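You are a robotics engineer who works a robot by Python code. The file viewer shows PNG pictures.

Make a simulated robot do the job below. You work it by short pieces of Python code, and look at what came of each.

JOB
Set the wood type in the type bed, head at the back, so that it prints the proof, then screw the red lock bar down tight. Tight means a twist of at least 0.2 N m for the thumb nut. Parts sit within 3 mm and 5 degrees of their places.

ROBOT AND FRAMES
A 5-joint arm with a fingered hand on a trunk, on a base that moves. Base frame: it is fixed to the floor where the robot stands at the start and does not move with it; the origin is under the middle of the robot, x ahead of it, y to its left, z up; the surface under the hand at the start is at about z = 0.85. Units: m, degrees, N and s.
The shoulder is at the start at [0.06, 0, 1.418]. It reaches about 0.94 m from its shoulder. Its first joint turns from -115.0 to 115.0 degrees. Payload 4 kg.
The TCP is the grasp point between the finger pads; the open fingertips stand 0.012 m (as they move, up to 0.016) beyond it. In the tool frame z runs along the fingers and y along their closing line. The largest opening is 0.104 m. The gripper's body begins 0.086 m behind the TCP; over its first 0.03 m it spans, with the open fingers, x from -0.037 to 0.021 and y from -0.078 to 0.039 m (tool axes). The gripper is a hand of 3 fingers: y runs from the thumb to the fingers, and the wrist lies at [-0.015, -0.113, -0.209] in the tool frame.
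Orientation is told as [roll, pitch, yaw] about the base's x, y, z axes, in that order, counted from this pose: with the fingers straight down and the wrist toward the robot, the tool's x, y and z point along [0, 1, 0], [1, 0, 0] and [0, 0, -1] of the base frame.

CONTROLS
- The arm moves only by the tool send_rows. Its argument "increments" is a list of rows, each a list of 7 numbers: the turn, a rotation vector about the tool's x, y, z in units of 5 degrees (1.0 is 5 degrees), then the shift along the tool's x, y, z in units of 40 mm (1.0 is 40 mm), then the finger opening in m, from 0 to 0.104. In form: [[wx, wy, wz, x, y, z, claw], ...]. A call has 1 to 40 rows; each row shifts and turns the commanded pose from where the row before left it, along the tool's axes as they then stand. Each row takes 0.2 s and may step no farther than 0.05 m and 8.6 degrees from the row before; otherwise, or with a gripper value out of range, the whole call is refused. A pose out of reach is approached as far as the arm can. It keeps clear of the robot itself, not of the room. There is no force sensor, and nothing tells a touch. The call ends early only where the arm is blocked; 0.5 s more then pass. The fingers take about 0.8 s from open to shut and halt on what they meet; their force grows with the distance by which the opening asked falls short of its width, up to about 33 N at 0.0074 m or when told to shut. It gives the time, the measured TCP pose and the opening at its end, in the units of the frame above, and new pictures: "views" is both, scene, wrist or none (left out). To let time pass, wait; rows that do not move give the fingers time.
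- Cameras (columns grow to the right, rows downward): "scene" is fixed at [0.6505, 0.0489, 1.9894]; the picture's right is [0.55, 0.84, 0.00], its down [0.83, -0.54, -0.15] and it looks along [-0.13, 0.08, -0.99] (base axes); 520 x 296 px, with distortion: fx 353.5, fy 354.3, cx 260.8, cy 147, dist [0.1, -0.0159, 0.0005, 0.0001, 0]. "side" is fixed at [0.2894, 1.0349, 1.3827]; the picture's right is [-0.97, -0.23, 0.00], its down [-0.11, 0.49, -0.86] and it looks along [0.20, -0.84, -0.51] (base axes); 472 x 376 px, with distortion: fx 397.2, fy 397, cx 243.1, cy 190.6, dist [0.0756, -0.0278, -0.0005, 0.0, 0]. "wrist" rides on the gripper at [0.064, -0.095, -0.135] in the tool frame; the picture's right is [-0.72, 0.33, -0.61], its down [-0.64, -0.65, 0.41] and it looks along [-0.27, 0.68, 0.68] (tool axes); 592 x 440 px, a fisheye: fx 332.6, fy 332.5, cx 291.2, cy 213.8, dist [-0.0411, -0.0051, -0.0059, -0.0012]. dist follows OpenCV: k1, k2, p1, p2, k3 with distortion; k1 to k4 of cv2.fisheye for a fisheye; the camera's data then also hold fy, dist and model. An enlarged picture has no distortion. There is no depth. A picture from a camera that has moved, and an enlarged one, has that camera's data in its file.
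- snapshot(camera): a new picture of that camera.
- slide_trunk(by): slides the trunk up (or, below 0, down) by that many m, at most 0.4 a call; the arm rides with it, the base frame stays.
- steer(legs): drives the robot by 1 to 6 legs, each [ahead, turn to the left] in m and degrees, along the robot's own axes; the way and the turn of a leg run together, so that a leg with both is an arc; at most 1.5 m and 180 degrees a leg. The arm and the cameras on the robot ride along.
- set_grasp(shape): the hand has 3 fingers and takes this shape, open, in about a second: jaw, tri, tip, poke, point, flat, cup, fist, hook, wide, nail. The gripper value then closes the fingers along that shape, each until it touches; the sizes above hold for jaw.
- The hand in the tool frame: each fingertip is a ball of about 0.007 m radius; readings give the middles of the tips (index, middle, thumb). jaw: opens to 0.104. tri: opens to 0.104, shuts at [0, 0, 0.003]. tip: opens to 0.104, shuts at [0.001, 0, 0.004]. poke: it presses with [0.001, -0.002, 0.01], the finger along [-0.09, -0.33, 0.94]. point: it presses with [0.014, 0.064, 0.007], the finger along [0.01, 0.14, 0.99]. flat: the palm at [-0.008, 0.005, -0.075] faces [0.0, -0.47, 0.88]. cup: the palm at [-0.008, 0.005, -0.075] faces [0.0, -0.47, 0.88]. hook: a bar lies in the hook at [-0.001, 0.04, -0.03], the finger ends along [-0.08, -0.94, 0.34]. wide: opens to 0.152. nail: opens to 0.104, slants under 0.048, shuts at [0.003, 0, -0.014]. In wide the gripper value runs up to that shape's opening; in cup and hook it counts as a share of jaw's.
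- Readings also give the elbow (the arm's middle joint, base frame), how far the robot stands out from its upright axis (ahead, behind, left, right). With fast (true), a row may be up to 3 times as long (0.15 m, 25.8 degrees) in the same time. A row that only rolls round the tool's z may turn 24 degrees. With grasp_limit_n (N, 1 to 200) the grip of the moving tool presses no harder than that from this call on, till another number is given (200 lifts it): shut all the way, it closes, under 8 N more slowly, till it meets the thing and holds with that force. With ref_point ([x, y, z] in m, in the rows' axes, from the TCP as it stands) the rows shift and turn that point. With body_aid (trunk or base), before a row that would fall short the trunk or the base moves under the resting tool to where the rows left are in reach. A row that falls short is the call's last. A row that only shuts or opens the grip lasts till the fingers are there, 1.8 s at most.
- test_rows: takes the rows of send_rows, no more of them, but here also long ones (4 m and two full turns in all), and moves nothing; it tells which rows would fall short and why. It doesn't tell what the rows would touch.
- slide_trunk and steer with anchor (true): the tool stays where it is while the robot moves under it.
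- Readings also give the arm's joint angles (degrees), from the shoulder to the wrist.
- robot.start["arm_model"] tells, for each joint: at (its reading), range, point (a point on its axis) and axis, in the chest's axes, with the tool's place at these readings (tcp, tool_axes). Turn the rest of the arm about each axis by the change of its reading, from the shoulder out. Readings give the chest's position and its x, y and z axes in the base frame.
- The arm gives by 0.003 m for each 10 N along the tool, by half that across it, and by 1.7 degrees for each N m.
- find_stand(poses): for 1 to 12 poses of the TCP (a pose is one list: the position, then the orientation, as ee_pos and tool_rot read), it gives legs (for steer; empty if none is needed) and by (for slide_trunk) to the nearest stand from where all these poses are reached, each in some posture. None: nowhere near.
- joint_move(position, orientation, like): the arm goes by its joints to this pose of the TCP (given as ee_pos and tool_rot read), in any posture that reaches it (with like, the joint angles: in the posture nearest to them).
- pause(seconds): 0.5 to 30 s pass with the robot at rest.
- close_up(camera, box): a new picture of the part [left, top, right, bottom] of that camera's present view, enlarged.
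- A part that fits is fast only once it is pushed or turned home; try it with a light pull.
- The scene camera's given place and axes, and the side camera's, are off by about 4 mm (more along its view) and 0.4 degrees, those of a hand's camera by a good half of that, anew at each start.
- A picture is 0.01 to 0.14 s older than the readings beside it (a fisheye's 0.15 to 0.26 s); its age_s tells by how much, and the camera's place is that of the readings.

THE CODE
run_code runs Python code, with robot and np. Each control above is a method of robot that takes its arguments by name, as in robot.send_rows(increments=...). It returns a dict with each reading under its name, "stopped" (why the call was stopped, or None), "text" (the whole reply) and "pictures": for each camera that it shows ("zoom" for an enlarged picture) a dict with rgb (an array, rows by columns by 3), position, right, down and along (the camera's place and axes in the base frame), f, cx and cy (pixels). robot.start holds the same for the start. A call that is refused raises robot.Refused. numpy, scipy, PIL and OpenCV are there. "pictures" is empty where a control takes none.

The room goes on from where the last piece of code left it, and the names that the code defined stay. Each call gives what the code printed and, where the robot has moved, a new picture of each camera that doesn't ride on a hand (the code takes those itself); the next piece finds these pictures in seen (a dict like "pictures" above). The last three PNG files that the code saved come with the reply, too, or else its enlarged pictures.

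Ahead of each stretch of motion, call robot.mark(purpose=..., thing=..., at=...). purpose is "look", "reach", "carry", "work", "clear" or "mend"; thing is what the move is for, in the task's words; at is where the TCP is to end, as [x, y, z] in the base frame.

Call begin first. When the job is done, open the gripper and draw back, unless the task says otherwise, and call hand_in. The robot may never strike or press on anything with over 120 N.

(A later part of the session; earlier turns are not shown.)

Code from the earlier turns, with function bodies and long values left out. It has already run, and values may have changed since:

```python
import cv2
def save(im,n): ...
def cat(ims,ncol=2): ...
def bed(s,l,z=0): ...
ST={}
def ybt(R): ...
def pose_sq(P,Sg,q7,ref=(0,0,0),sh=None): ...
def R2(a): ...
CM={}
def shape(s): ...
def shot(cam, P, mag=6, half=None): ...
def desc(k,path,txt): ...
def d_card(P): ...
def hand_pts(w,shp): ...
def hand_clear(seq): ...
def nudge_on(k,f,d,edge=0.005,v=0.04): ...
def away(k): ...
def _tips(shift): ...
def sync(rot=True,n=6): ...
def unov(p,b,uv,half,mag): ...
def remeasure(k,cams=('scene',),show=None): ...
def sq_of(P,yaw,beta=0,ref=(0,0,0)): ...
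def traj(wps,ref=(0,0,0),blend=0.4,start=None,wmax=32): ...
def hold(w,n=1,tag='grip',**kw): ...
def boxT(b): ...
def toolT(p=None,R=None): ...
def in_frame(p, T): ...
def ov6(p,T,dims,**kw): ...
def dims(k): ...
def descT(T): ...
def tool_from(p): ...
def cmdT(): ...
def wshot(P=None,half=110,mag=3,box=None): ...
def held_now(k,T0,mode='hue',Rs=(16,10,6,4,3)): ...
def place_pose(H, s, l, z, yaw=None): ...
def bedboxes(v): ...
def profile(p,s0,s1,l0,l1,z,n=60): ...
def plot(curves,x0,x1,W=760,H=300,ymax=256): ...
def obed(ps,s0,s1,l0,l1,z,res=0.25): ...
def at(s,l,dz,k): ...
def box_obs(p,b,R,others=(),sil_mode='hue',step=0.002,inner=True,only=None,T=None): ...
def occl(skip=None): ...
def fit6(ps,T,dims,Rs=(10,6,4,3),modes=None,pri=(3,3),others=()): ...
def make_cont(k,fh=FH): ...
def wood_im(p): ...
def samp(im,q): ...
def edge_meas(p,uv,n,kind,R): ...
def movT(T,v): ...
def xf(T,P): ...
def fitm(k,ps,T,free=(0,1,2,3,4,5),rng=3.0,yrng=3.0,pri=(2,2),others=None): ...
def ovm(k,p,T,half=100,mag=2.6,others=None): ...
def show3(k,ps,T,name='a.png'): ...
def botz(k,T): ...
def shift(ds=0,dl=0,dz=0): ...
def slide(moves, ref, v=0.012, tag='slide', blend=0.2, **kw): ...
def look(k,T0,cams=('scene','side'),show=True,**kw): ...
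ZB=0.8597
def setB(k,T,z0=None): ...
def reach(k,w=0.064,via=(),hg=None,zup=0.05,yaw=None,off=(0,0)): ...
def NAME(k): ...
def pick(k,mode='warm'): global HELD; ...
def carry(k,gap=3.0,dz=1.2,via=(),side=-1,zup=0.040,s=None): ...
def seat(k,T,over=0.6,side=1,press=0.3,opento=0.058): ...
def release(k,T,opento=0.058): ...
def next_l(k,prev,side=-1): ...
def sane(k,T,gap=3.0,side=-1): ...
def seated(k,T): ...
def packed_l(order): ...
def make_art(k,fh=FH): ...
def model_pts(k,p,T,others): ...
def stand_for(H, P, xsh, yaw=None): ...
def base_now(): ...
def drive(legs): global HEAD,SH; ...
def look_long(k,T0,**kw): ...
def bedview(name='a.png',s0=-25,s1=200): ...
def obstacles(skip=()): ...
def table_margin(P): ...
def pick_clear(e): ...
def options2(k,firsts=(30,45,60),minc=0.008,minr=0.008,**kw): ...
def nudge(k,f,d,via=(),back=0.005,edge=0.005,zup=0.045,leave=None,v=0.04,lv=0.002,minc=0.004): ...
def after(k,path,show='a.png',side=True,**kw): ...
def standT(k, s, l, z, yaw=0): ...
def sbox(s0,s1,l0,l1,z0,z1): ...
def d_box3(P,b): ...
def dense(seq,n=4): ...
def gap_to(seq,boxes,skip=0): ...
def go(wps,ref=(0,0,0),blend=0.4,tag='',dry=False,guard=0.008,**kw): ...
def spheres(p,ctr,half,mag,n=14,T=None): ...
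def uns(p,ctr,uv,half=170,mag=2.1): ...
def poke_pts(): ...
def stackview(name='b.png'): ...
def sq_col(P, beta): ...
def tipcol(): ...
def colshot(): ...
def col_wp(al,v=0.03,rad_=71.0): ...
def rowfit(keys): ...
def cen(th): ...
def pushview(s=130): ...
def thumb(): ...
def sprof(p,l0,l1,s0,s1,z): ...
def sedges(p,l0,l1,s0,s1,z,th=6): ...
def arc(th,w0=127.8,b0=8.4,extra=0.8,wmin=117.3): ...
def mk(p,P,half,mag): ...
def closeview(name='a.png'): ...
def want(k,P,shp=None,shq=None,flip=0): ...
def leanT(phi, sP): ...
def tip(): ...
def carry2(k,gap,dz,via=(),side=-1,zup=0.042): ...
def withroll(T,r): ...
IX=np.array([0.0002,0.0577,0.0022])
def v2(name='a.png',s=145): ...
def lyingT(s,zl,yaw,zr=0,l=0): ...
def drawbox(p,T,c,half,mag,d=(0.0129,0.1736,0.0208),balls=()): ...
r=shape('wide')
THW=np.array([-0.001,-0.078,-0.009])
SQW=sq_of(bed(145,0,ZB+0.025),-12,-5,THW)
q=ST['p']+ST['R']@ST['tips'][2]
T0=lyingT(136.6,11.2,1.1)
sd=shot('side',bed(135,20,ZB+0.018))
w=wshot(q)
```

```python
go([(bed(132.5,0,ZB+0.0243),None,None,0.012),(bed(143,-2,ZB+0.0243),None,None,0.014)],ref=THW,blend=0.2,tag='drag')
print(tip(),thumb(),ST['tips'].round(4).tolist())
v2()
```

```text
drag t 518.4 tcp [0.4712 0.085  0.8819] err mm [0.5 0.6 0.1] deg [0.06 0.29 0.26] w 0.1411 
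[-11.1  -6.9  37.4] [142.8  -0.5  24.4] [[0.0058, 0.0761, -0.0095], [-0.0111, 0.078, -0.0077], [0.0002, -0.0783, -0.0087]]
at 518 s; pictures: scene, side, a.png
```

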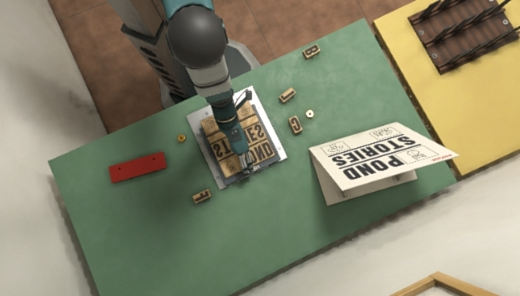

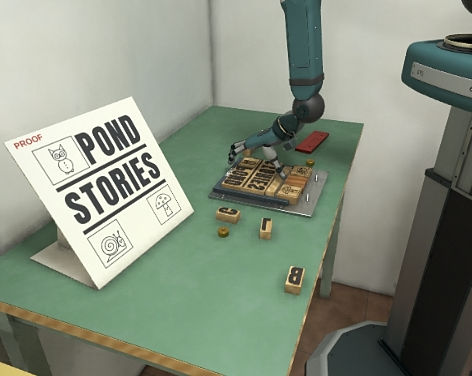

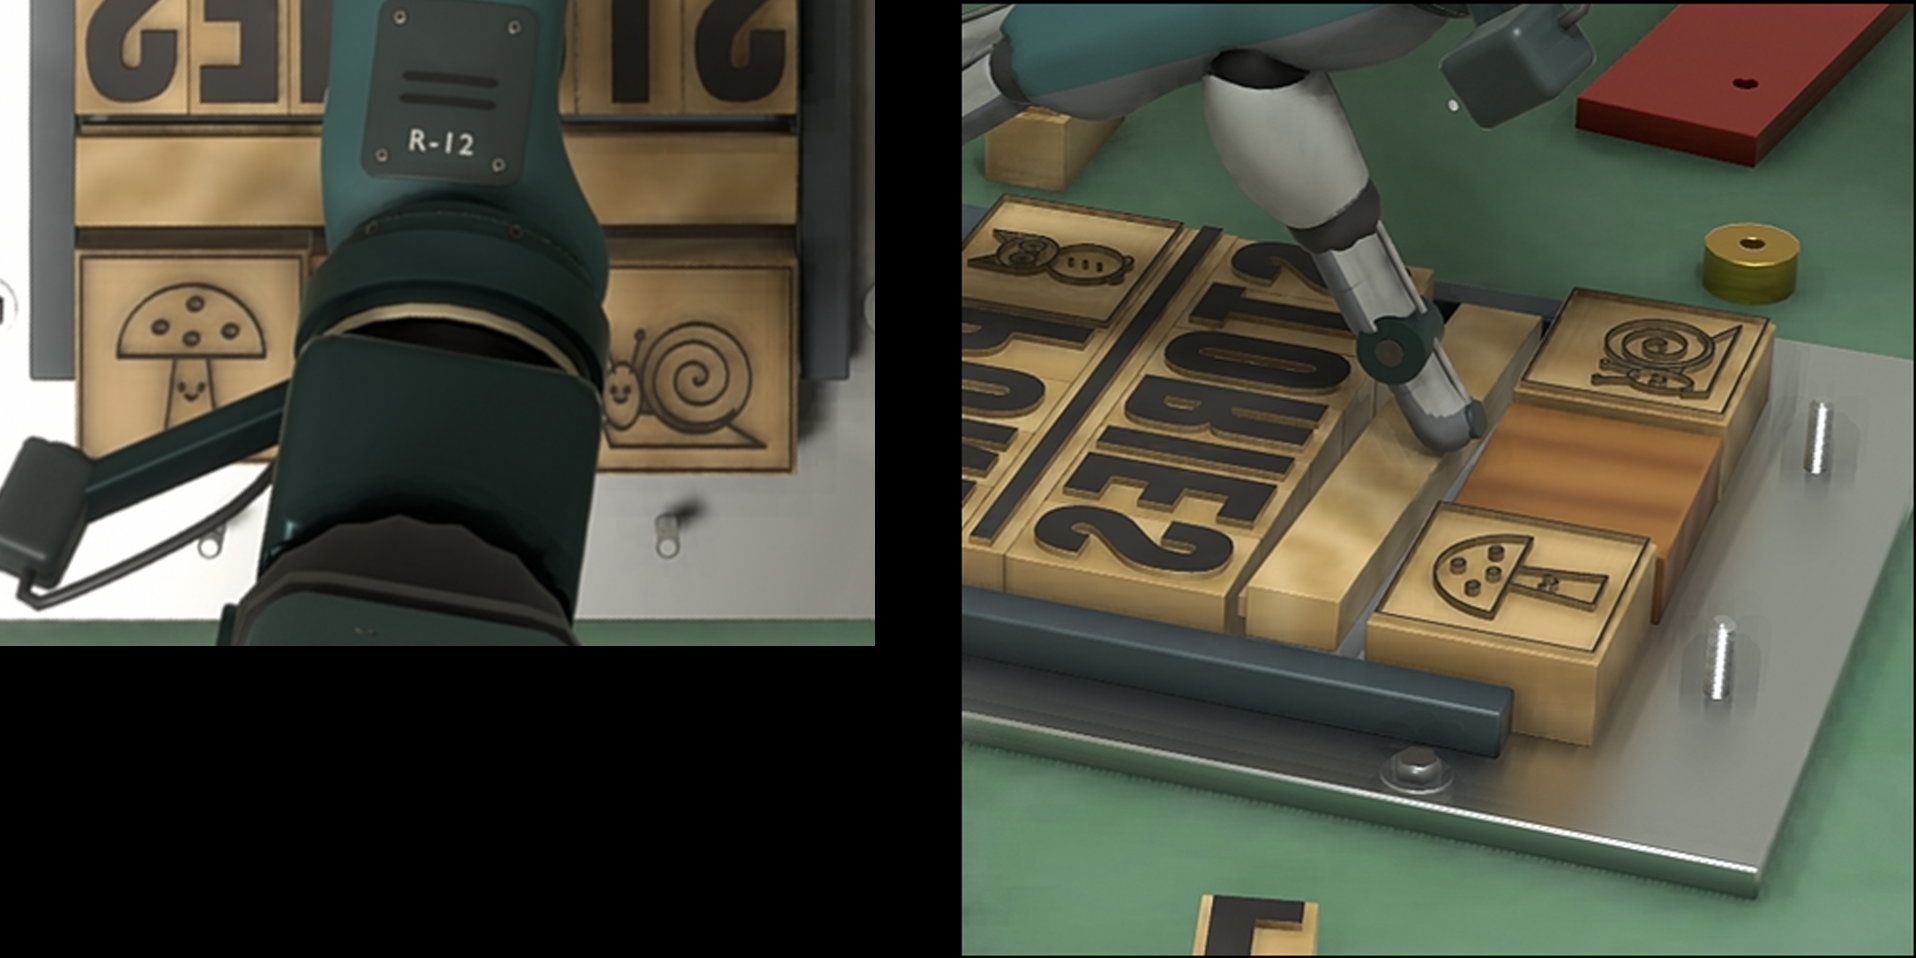

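```python
go([(bed(130,0,ZB+0.026),None,None,0.03),(bed(130,0,ZB+0.0214),None,None,0.012),(bed(140,-2,ZB+0.0214),None,None,0.014)],ref=THW,blend=0.2,tag='drag')
print(tip(),thumb(),ST['tips'].round(4).tolist())
v2()
```

```text
drag t 520.4 tcp [0.4753 0.0836 0.8785] err mm [ 1.6 -0.6 -0.4] deg [ 0.23  0.15 -0.  ] w 0.141 
[-15.3  -8.   34.2] [138.5  -1.2  20.9] [[0.0058, 0.0761, -0.0095], [-0.0111, 0.078, -0.0077], [0.0002, -0.0783, -0.0087]]
at 520 s; pictures: scene, side, a.png
```

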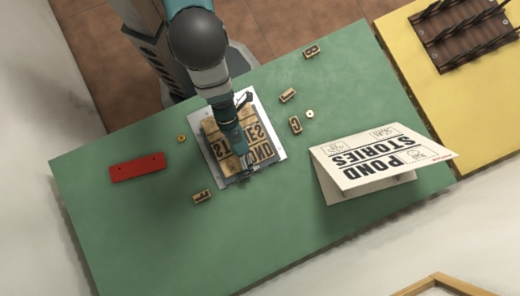

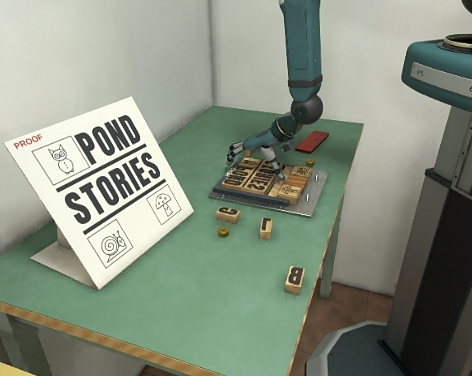

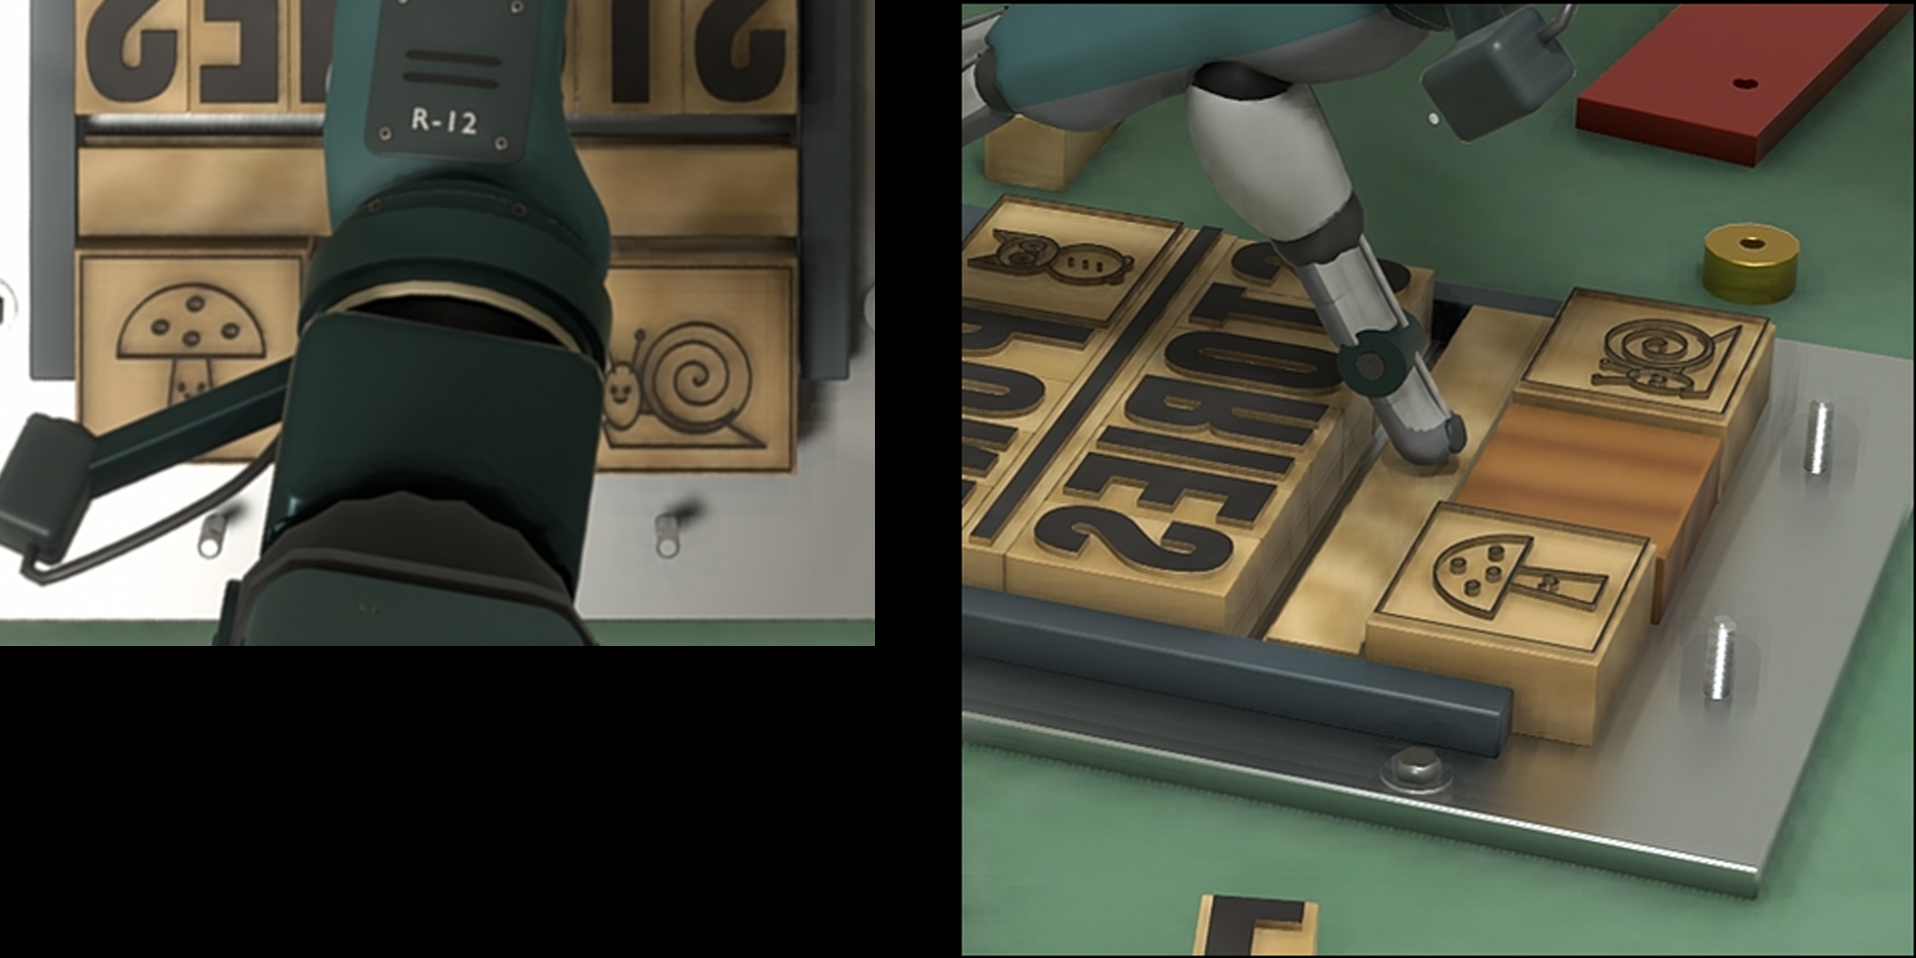

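```python
SQW=sq_of(bed(145,0,ZB+0.02),-12,-9,THW)
go([(bed(135.5,-0.5,ZB+0.021),SQW,None,0.03),(bed(135,-0.5,ZB+0.0165),None,None,0.012),(bed(153,-0.5,ZB+0.0165),None,None,0.016)],ref=THW,blend=0.2,tag='drag')
print(tip(),thumb(),ST['tips'].round(4).tolist())
v2()
```

```text
drag t 522.9 tcp [0.462  0.0873 0.879 ] err mm [ 1.1  0.2 -0.5] deg [0.02 0.41 0.39] w 0.1432 
[-0.4 -5.5 39.6] [152.7   0.5  17.7] [[0.0058, 0.0761, -0.0095], [-0.0111, 0.078, -0.0077], [0.0001, -0.0786, -0.0103]]
at 523 s; pictures: scene, side, a.png
```

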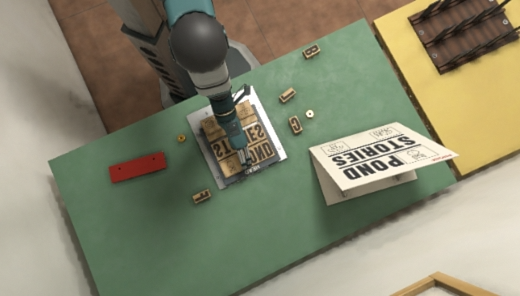

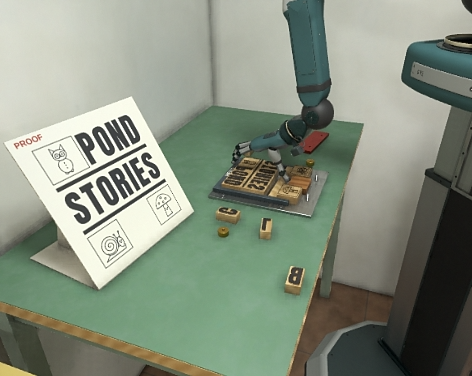

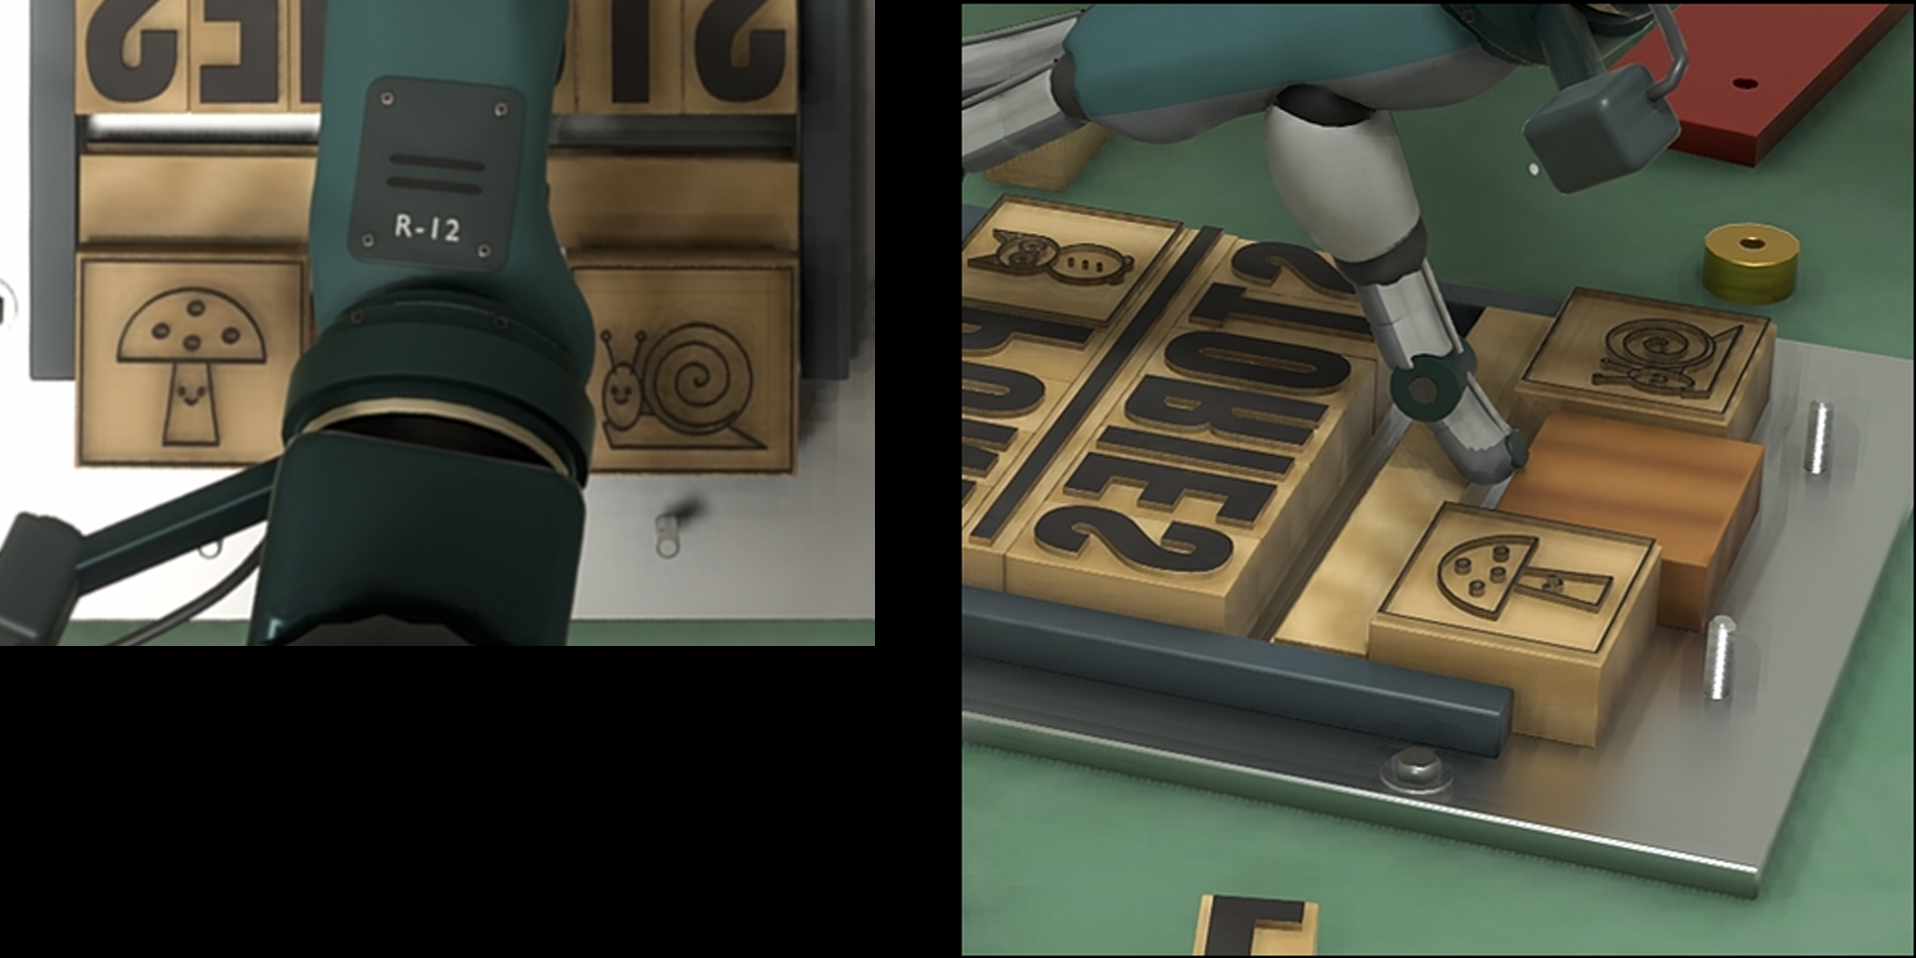

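```python
zz=ZB+0.0202; zh=ZB+0.023
go([(bed(149,0,zh),None,None,0.03),(bed(137,2,zh),None,None,0.04),(bed(137,50,zh),None,None,0.08),(bed(138,52,zz),None,None,0.03),(bed(157.5,52,zz),None,None,0.025)],ref=THW,blend=0.2,tag='mush back')
print(thumb())
go([(bed(150,52,zh),None,None,0.04),(bed(138,48,zh),None,None,0.05),(bed(138,-50,zh),None,None,0.1),(bed(139,-52,zz),None,None,0.03),(bed(157,-52,zz),None,None,0.025)],ref=THW,blend=0.2,tag='snail back')
print(thumb())
v2()
```

```text
mush back t 525.8 tcp [0.4653 0.1523 0.8817] err mm [ 0.4  0.9 -1.5] deg [-0.06  0.2   0.22] w 0.1409 
[157.7  53.6  18.9]
snail back t 528.9 tcp [0.448  0.0255 0.8816] err mm [ 0.9 -0.3 -1.6] deg [0.   0.21 0.31] w 0.1409 
[156.3 -51.5  18.8]
at 529 s; pictures: scene, side, a.png
```

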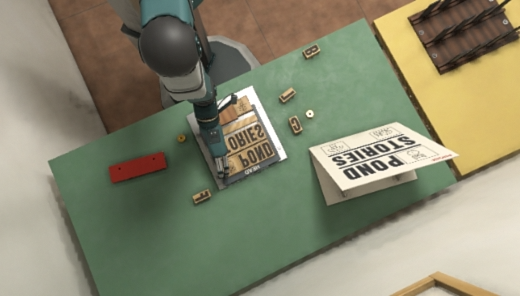

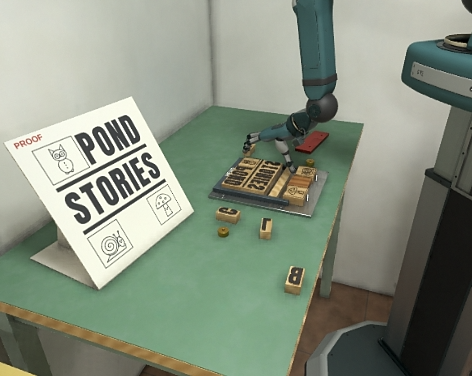

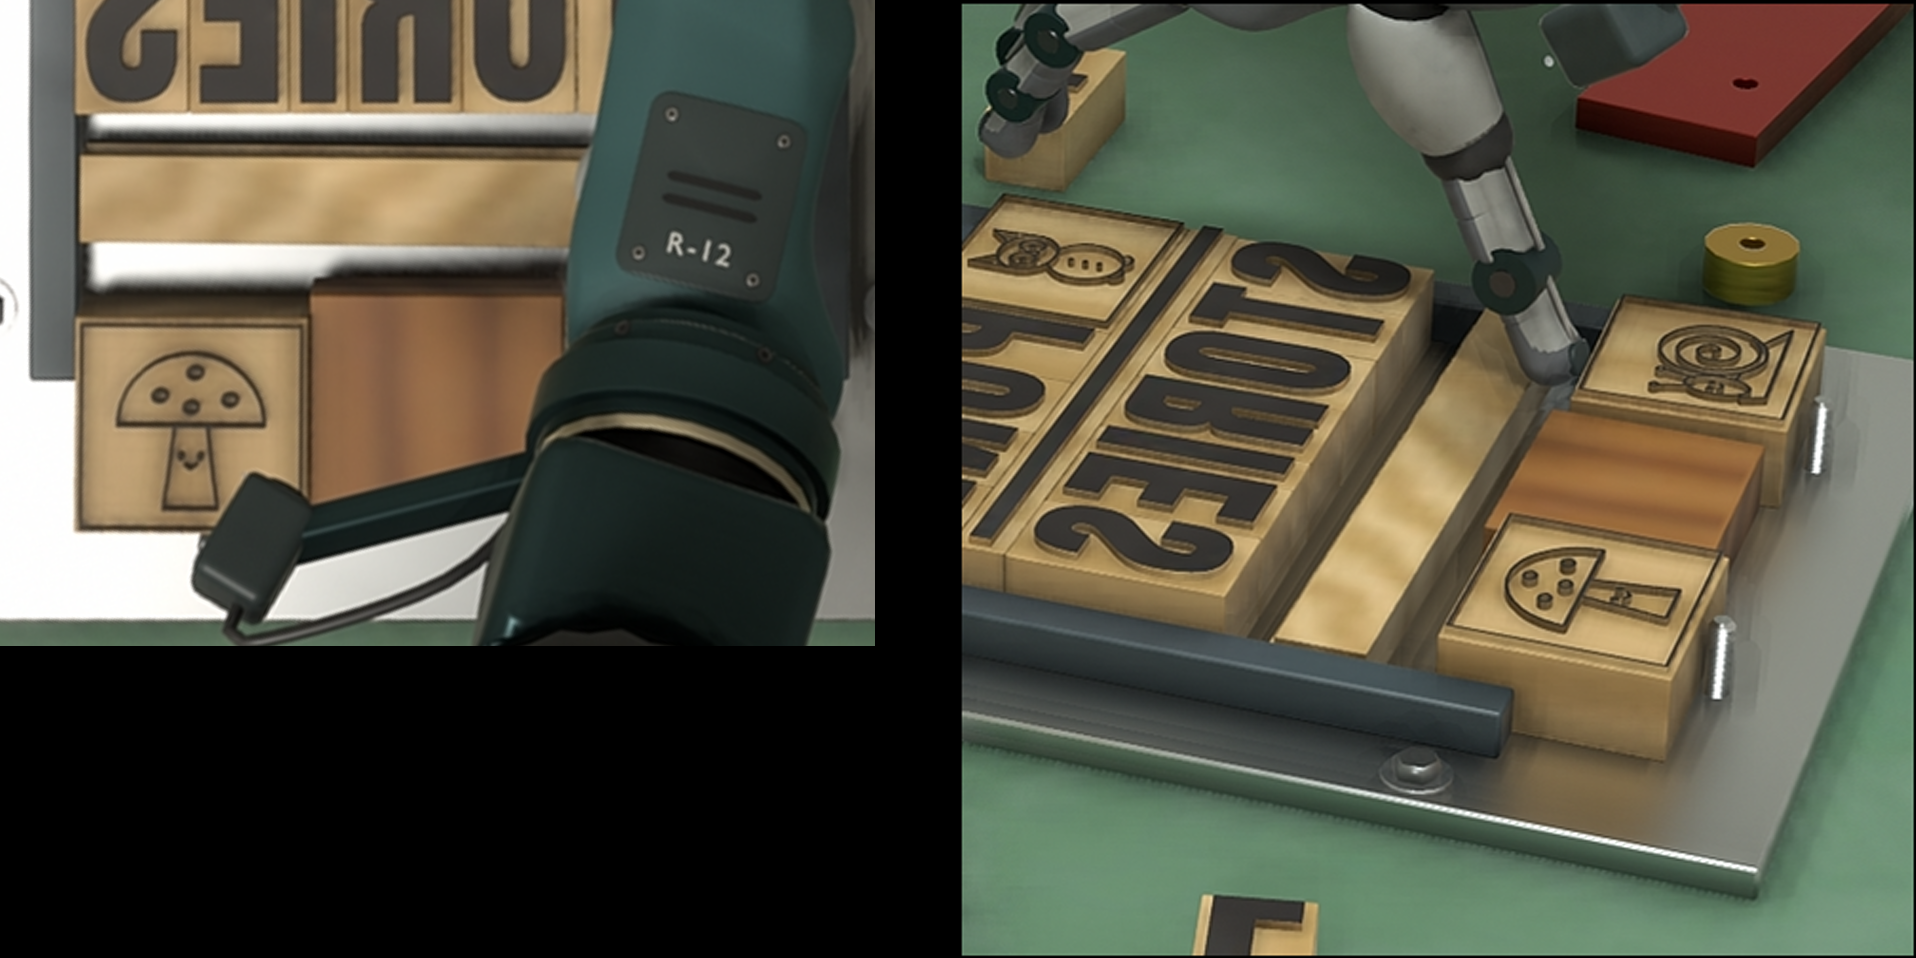

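```python
go([(bed(148,-48,zh),None,None,0.04),(bed(135,-3,zh),None,None,0.08),(bed(134.5,0,ZB+0.0158),None,None,0.02),(bed(150,0,ZB+0.0158),None,None,0.016)],ref=THW,blend=0.2,tag='drag')
print(thumb(),ST['tips'].round(4).tolist())
v2()
```

```text
drag t 532.0 tcp [0.4659 0.0868 0.8788] err mm [ 1.9 -0.7  0. ] deg [0.1  0.8  0.22] w 0.1403 
[147.5   1.3  17.1] [[0.0058, 0.0761, -0.0095], [-0.0111, 0.078, -0.0077], [0.001, -0.0775, -0.0093]]
at 532 s; pictures: scene, side, a.png
```

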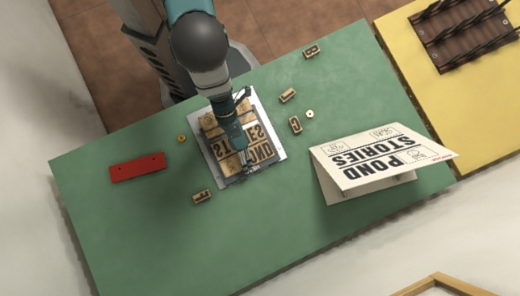

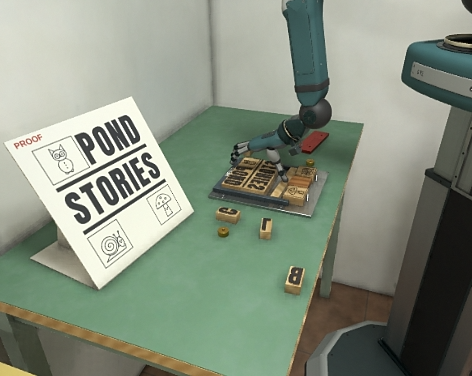

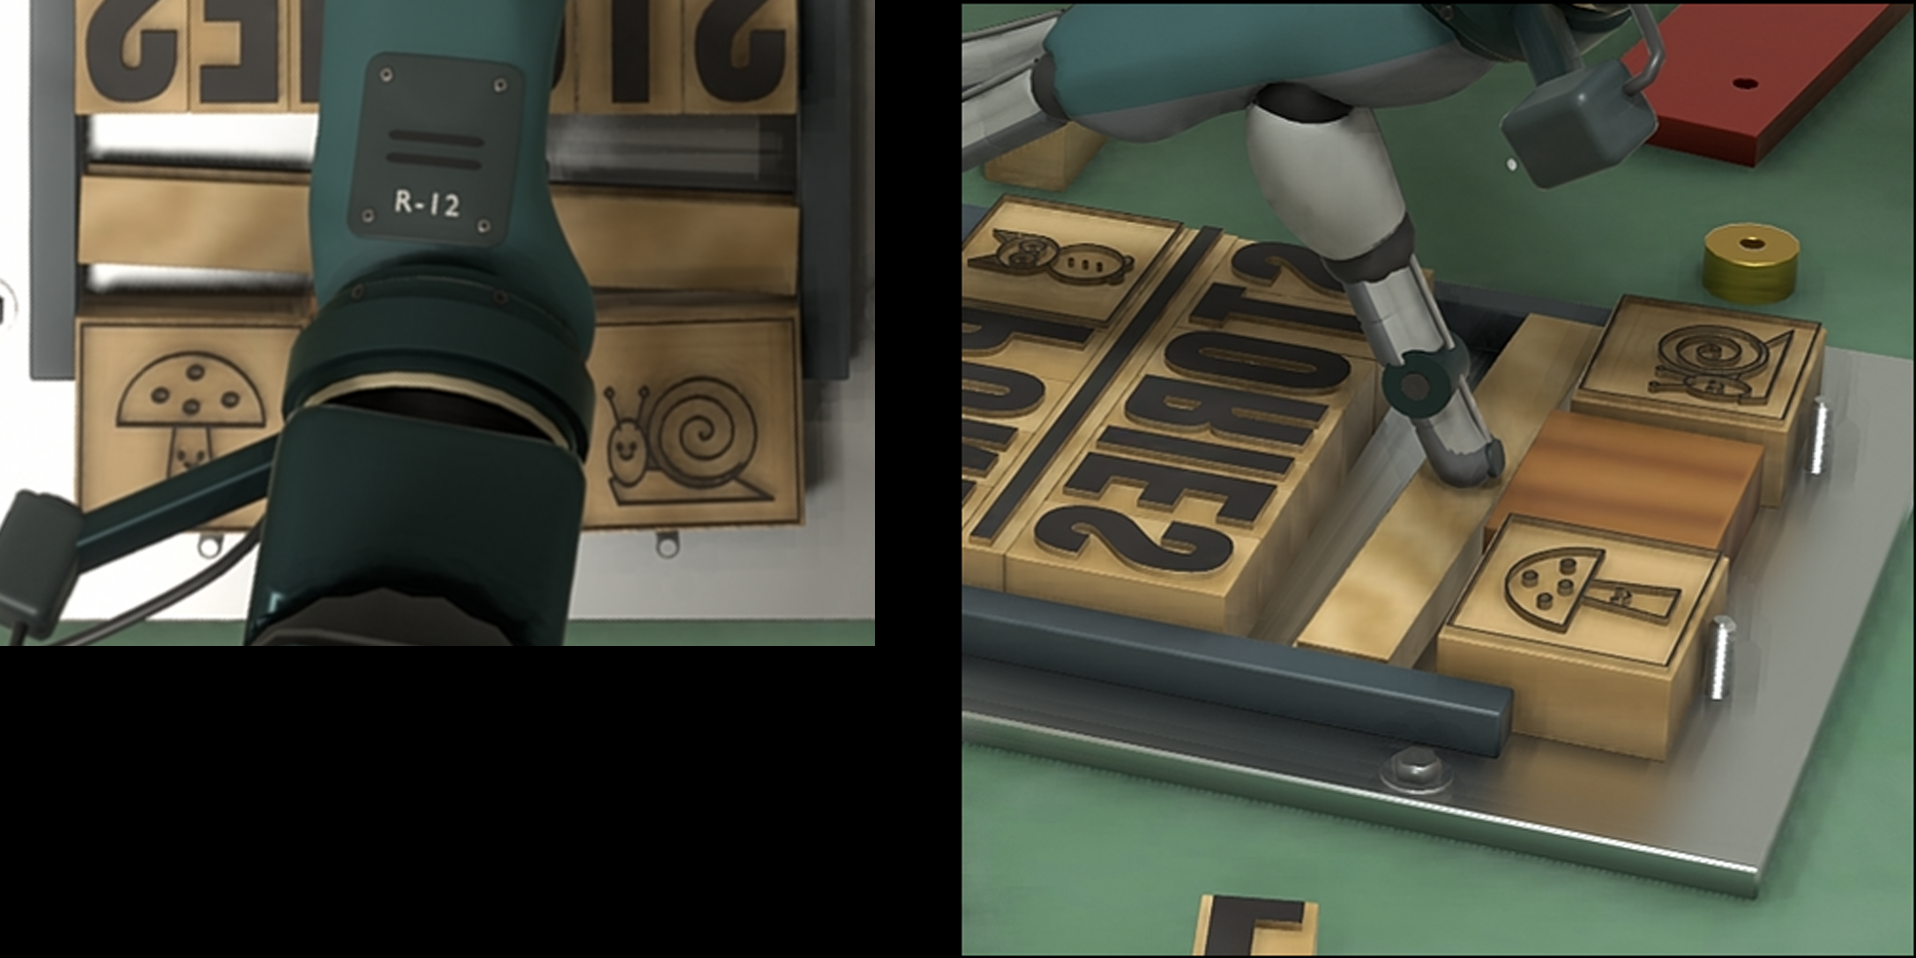

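```python
go([(bed(148.5,0,zh),None,None,0.025),(bed(141,42,zh),None,None,0.07),(bed(141,44,ZB+0.0162),None,None,0.02),(bed(151,44,ZB+0.0162),None,None,0.016)],ref=THW,blend=0.2,tag='drag')
print(thumb(),ST['tips'].round(4).tolist())
v2()
```

```text
drag t 534.7 tcp [0.471  0.1411 0.8795] err mm [0.8 0.2 0.3] deg [0.08 0.6  0.22] w 0.1407 
[151.1  45.3  18.1] [[0.0058, 0.0761, -0.0095], [-0.0111, 0.078, -0.0077], [0.0002, -0.0787, -0.01]]
at 535 s; pictures: scene, side, a.png
```

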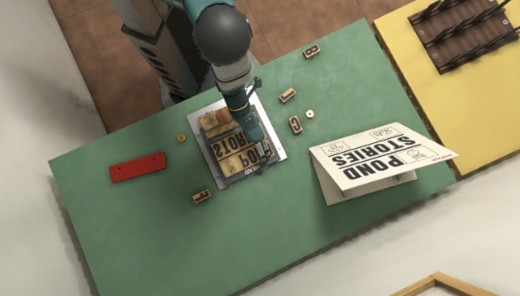

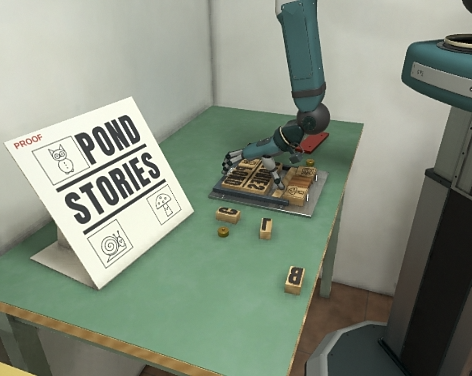

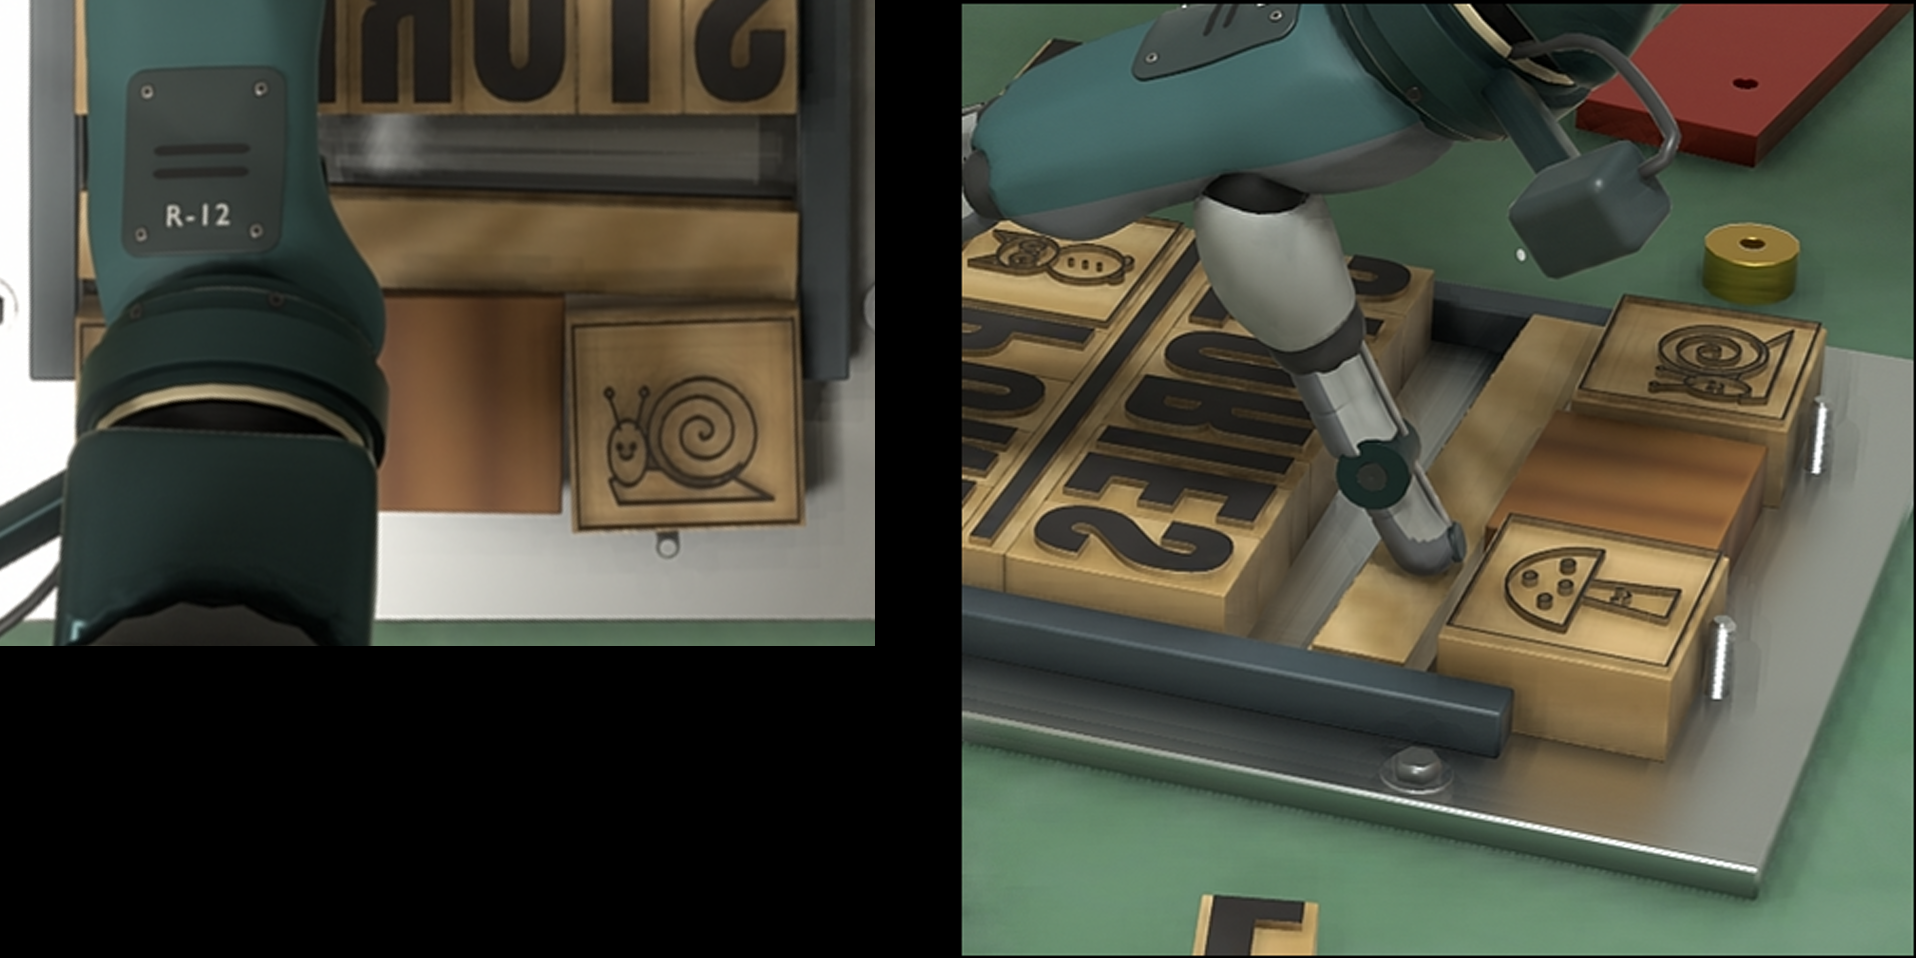

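```python
go([(bed(151.5,44,ZB+0.028),None,None,0.03),(bed(190,20,ZB+0.062),None,None,0.1)],ref=THW,blend=0.3,tag='up')
r=shape('tip'); CM['w']=0.104
IX2=np.array([0.0,0.052,0.0035])
SQL=sq_of(bed(137,0,ZB+0.012),-12,11,IX2); print(SQL,ybt(pose_sq(bed(137,0,ZB+0.012),*SQL,IX2)[1]))
go([(bed(131,0,ZB+0.052),SQL,0.09,0.1),(bed(131,0,ZB+0.033),None,None,0.05)],ref=IX2,tag='over gap')
print(tip(),thumb(),ST['tips'].round(4).tolist())
v2()
```

```text
up t 536.5 tcp [0.4288 0.1166 0.9248] err mm [ 1.2  0.9 -0.2] deg [ 0.26  0.16 -0.01] w 0.142 
tip t 537.4 tcp [0.4289 0.1163 0.9247] err mm [ 1.3  0.6 -0.3] deg [ 0.26  0.16 -0.01] w 0.0988 
[[0.0015, 0.0588, 0.0021], [-0.0086, -0.0018, -0.0421], [-0.0009, -0.0598, 0.0022]]
[153.78441656  -8.2974333 ] (np.float64(-12.000006413166545), np.float64(11.000002173269882), np.float64(-3.723576743556015))
over gap t 539.4 tcp [0.3579 0.1118 0.906 ] err mm [ 1.1  0.1 -0.1] deg [0.16 0.17 0.2 ] w 0.0891 
[130.4   1.3  32.5] [232.1   7.4  53.7] [[0.0009, 0.0516, 0.0038], [-0.0086, -0.0025, -0.0462], [-0.0003, -0.0525, 0.0029]]
at 539 s; pictures: scene, side, a.png
```

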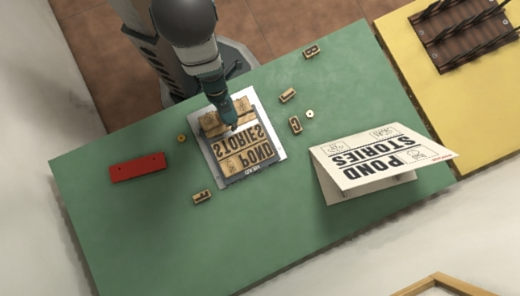

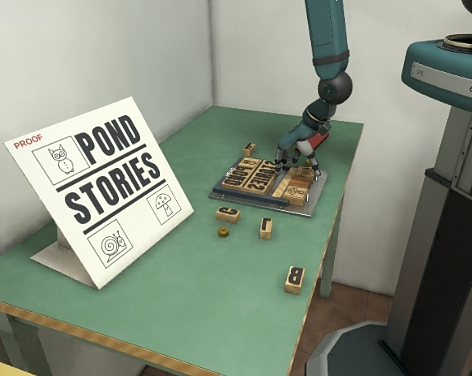

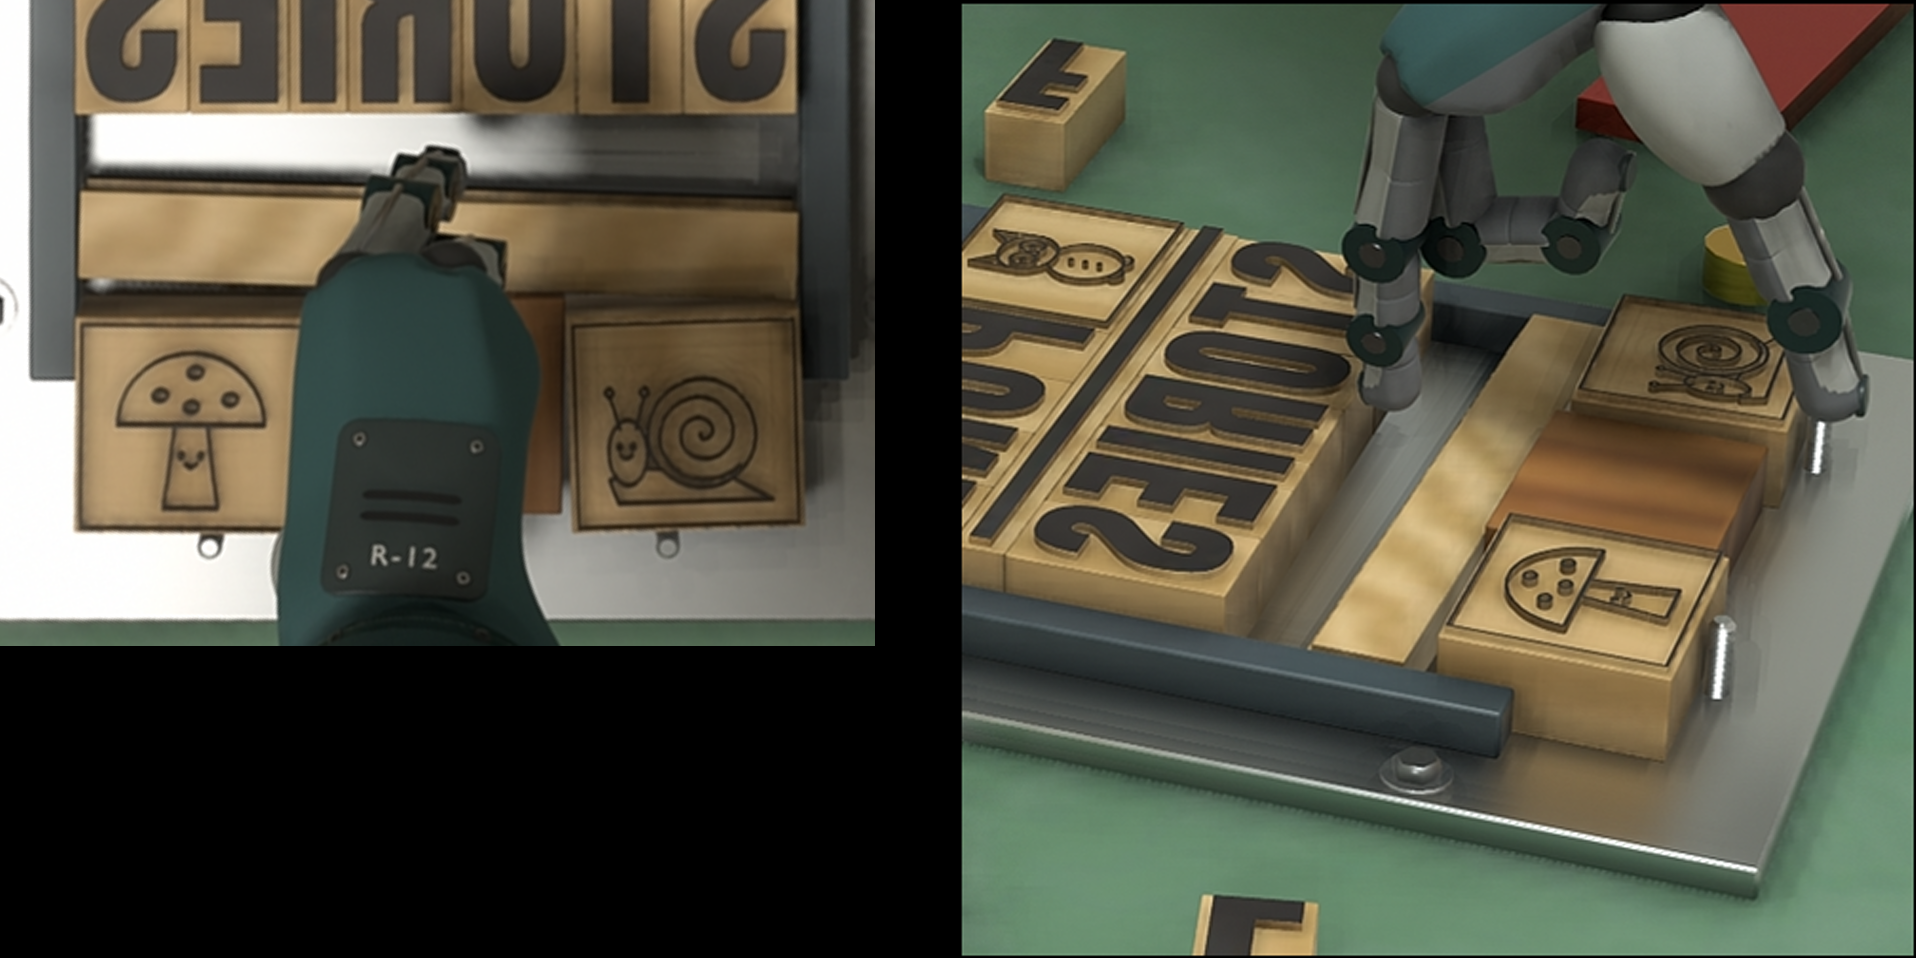

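```python
go([(bed(130.5,2,ZB+0.016),None,None,0.03),(bed(130.7,2,ZB+0.0098),None,None,0.015),(bed(136,2,ZB+0.0098),None,None,0.012)],ref=IX2,blend=0.2,tag='in gap')
print(tip(),thumb(),ST['tips'].round(4).tolist())
hold(0.074,n=1,grasp_limit_n=2.5,tag='press')
print(tip(),thumb(),ST['tips'].round(4).tolist())
v2()
```

```text
in gap t 541.5 tcp [0.3519 0.1135 0.8833] err mm [-0.2 -0.8  0.4] deg [0.16 0.17 0.14] w 0.0891 
[136.5   2.3   9.8] [238.3   8.2  31. ] [[0.0009, 0.0516, 0.0038], [-0.0086, -0.0025, -0.0462], [-0.0003, -0.0525, 0.0029]]
press t 546.7 tcp [0.3541 0.1151 0.8812] err mm [ 2.   0.8 -1.7] deg [0.14 0.07 0.14] w 0.0794 
[138.    3.6   9. ] [229.9  10.3  27. ] [[0.0001, 0.048, 0.0033], [-0.0087, -0.0026, -0.0522], [0.0004, -0.0459, 0.0034]]
at 547 s; pictures: scene, side, a.png
```

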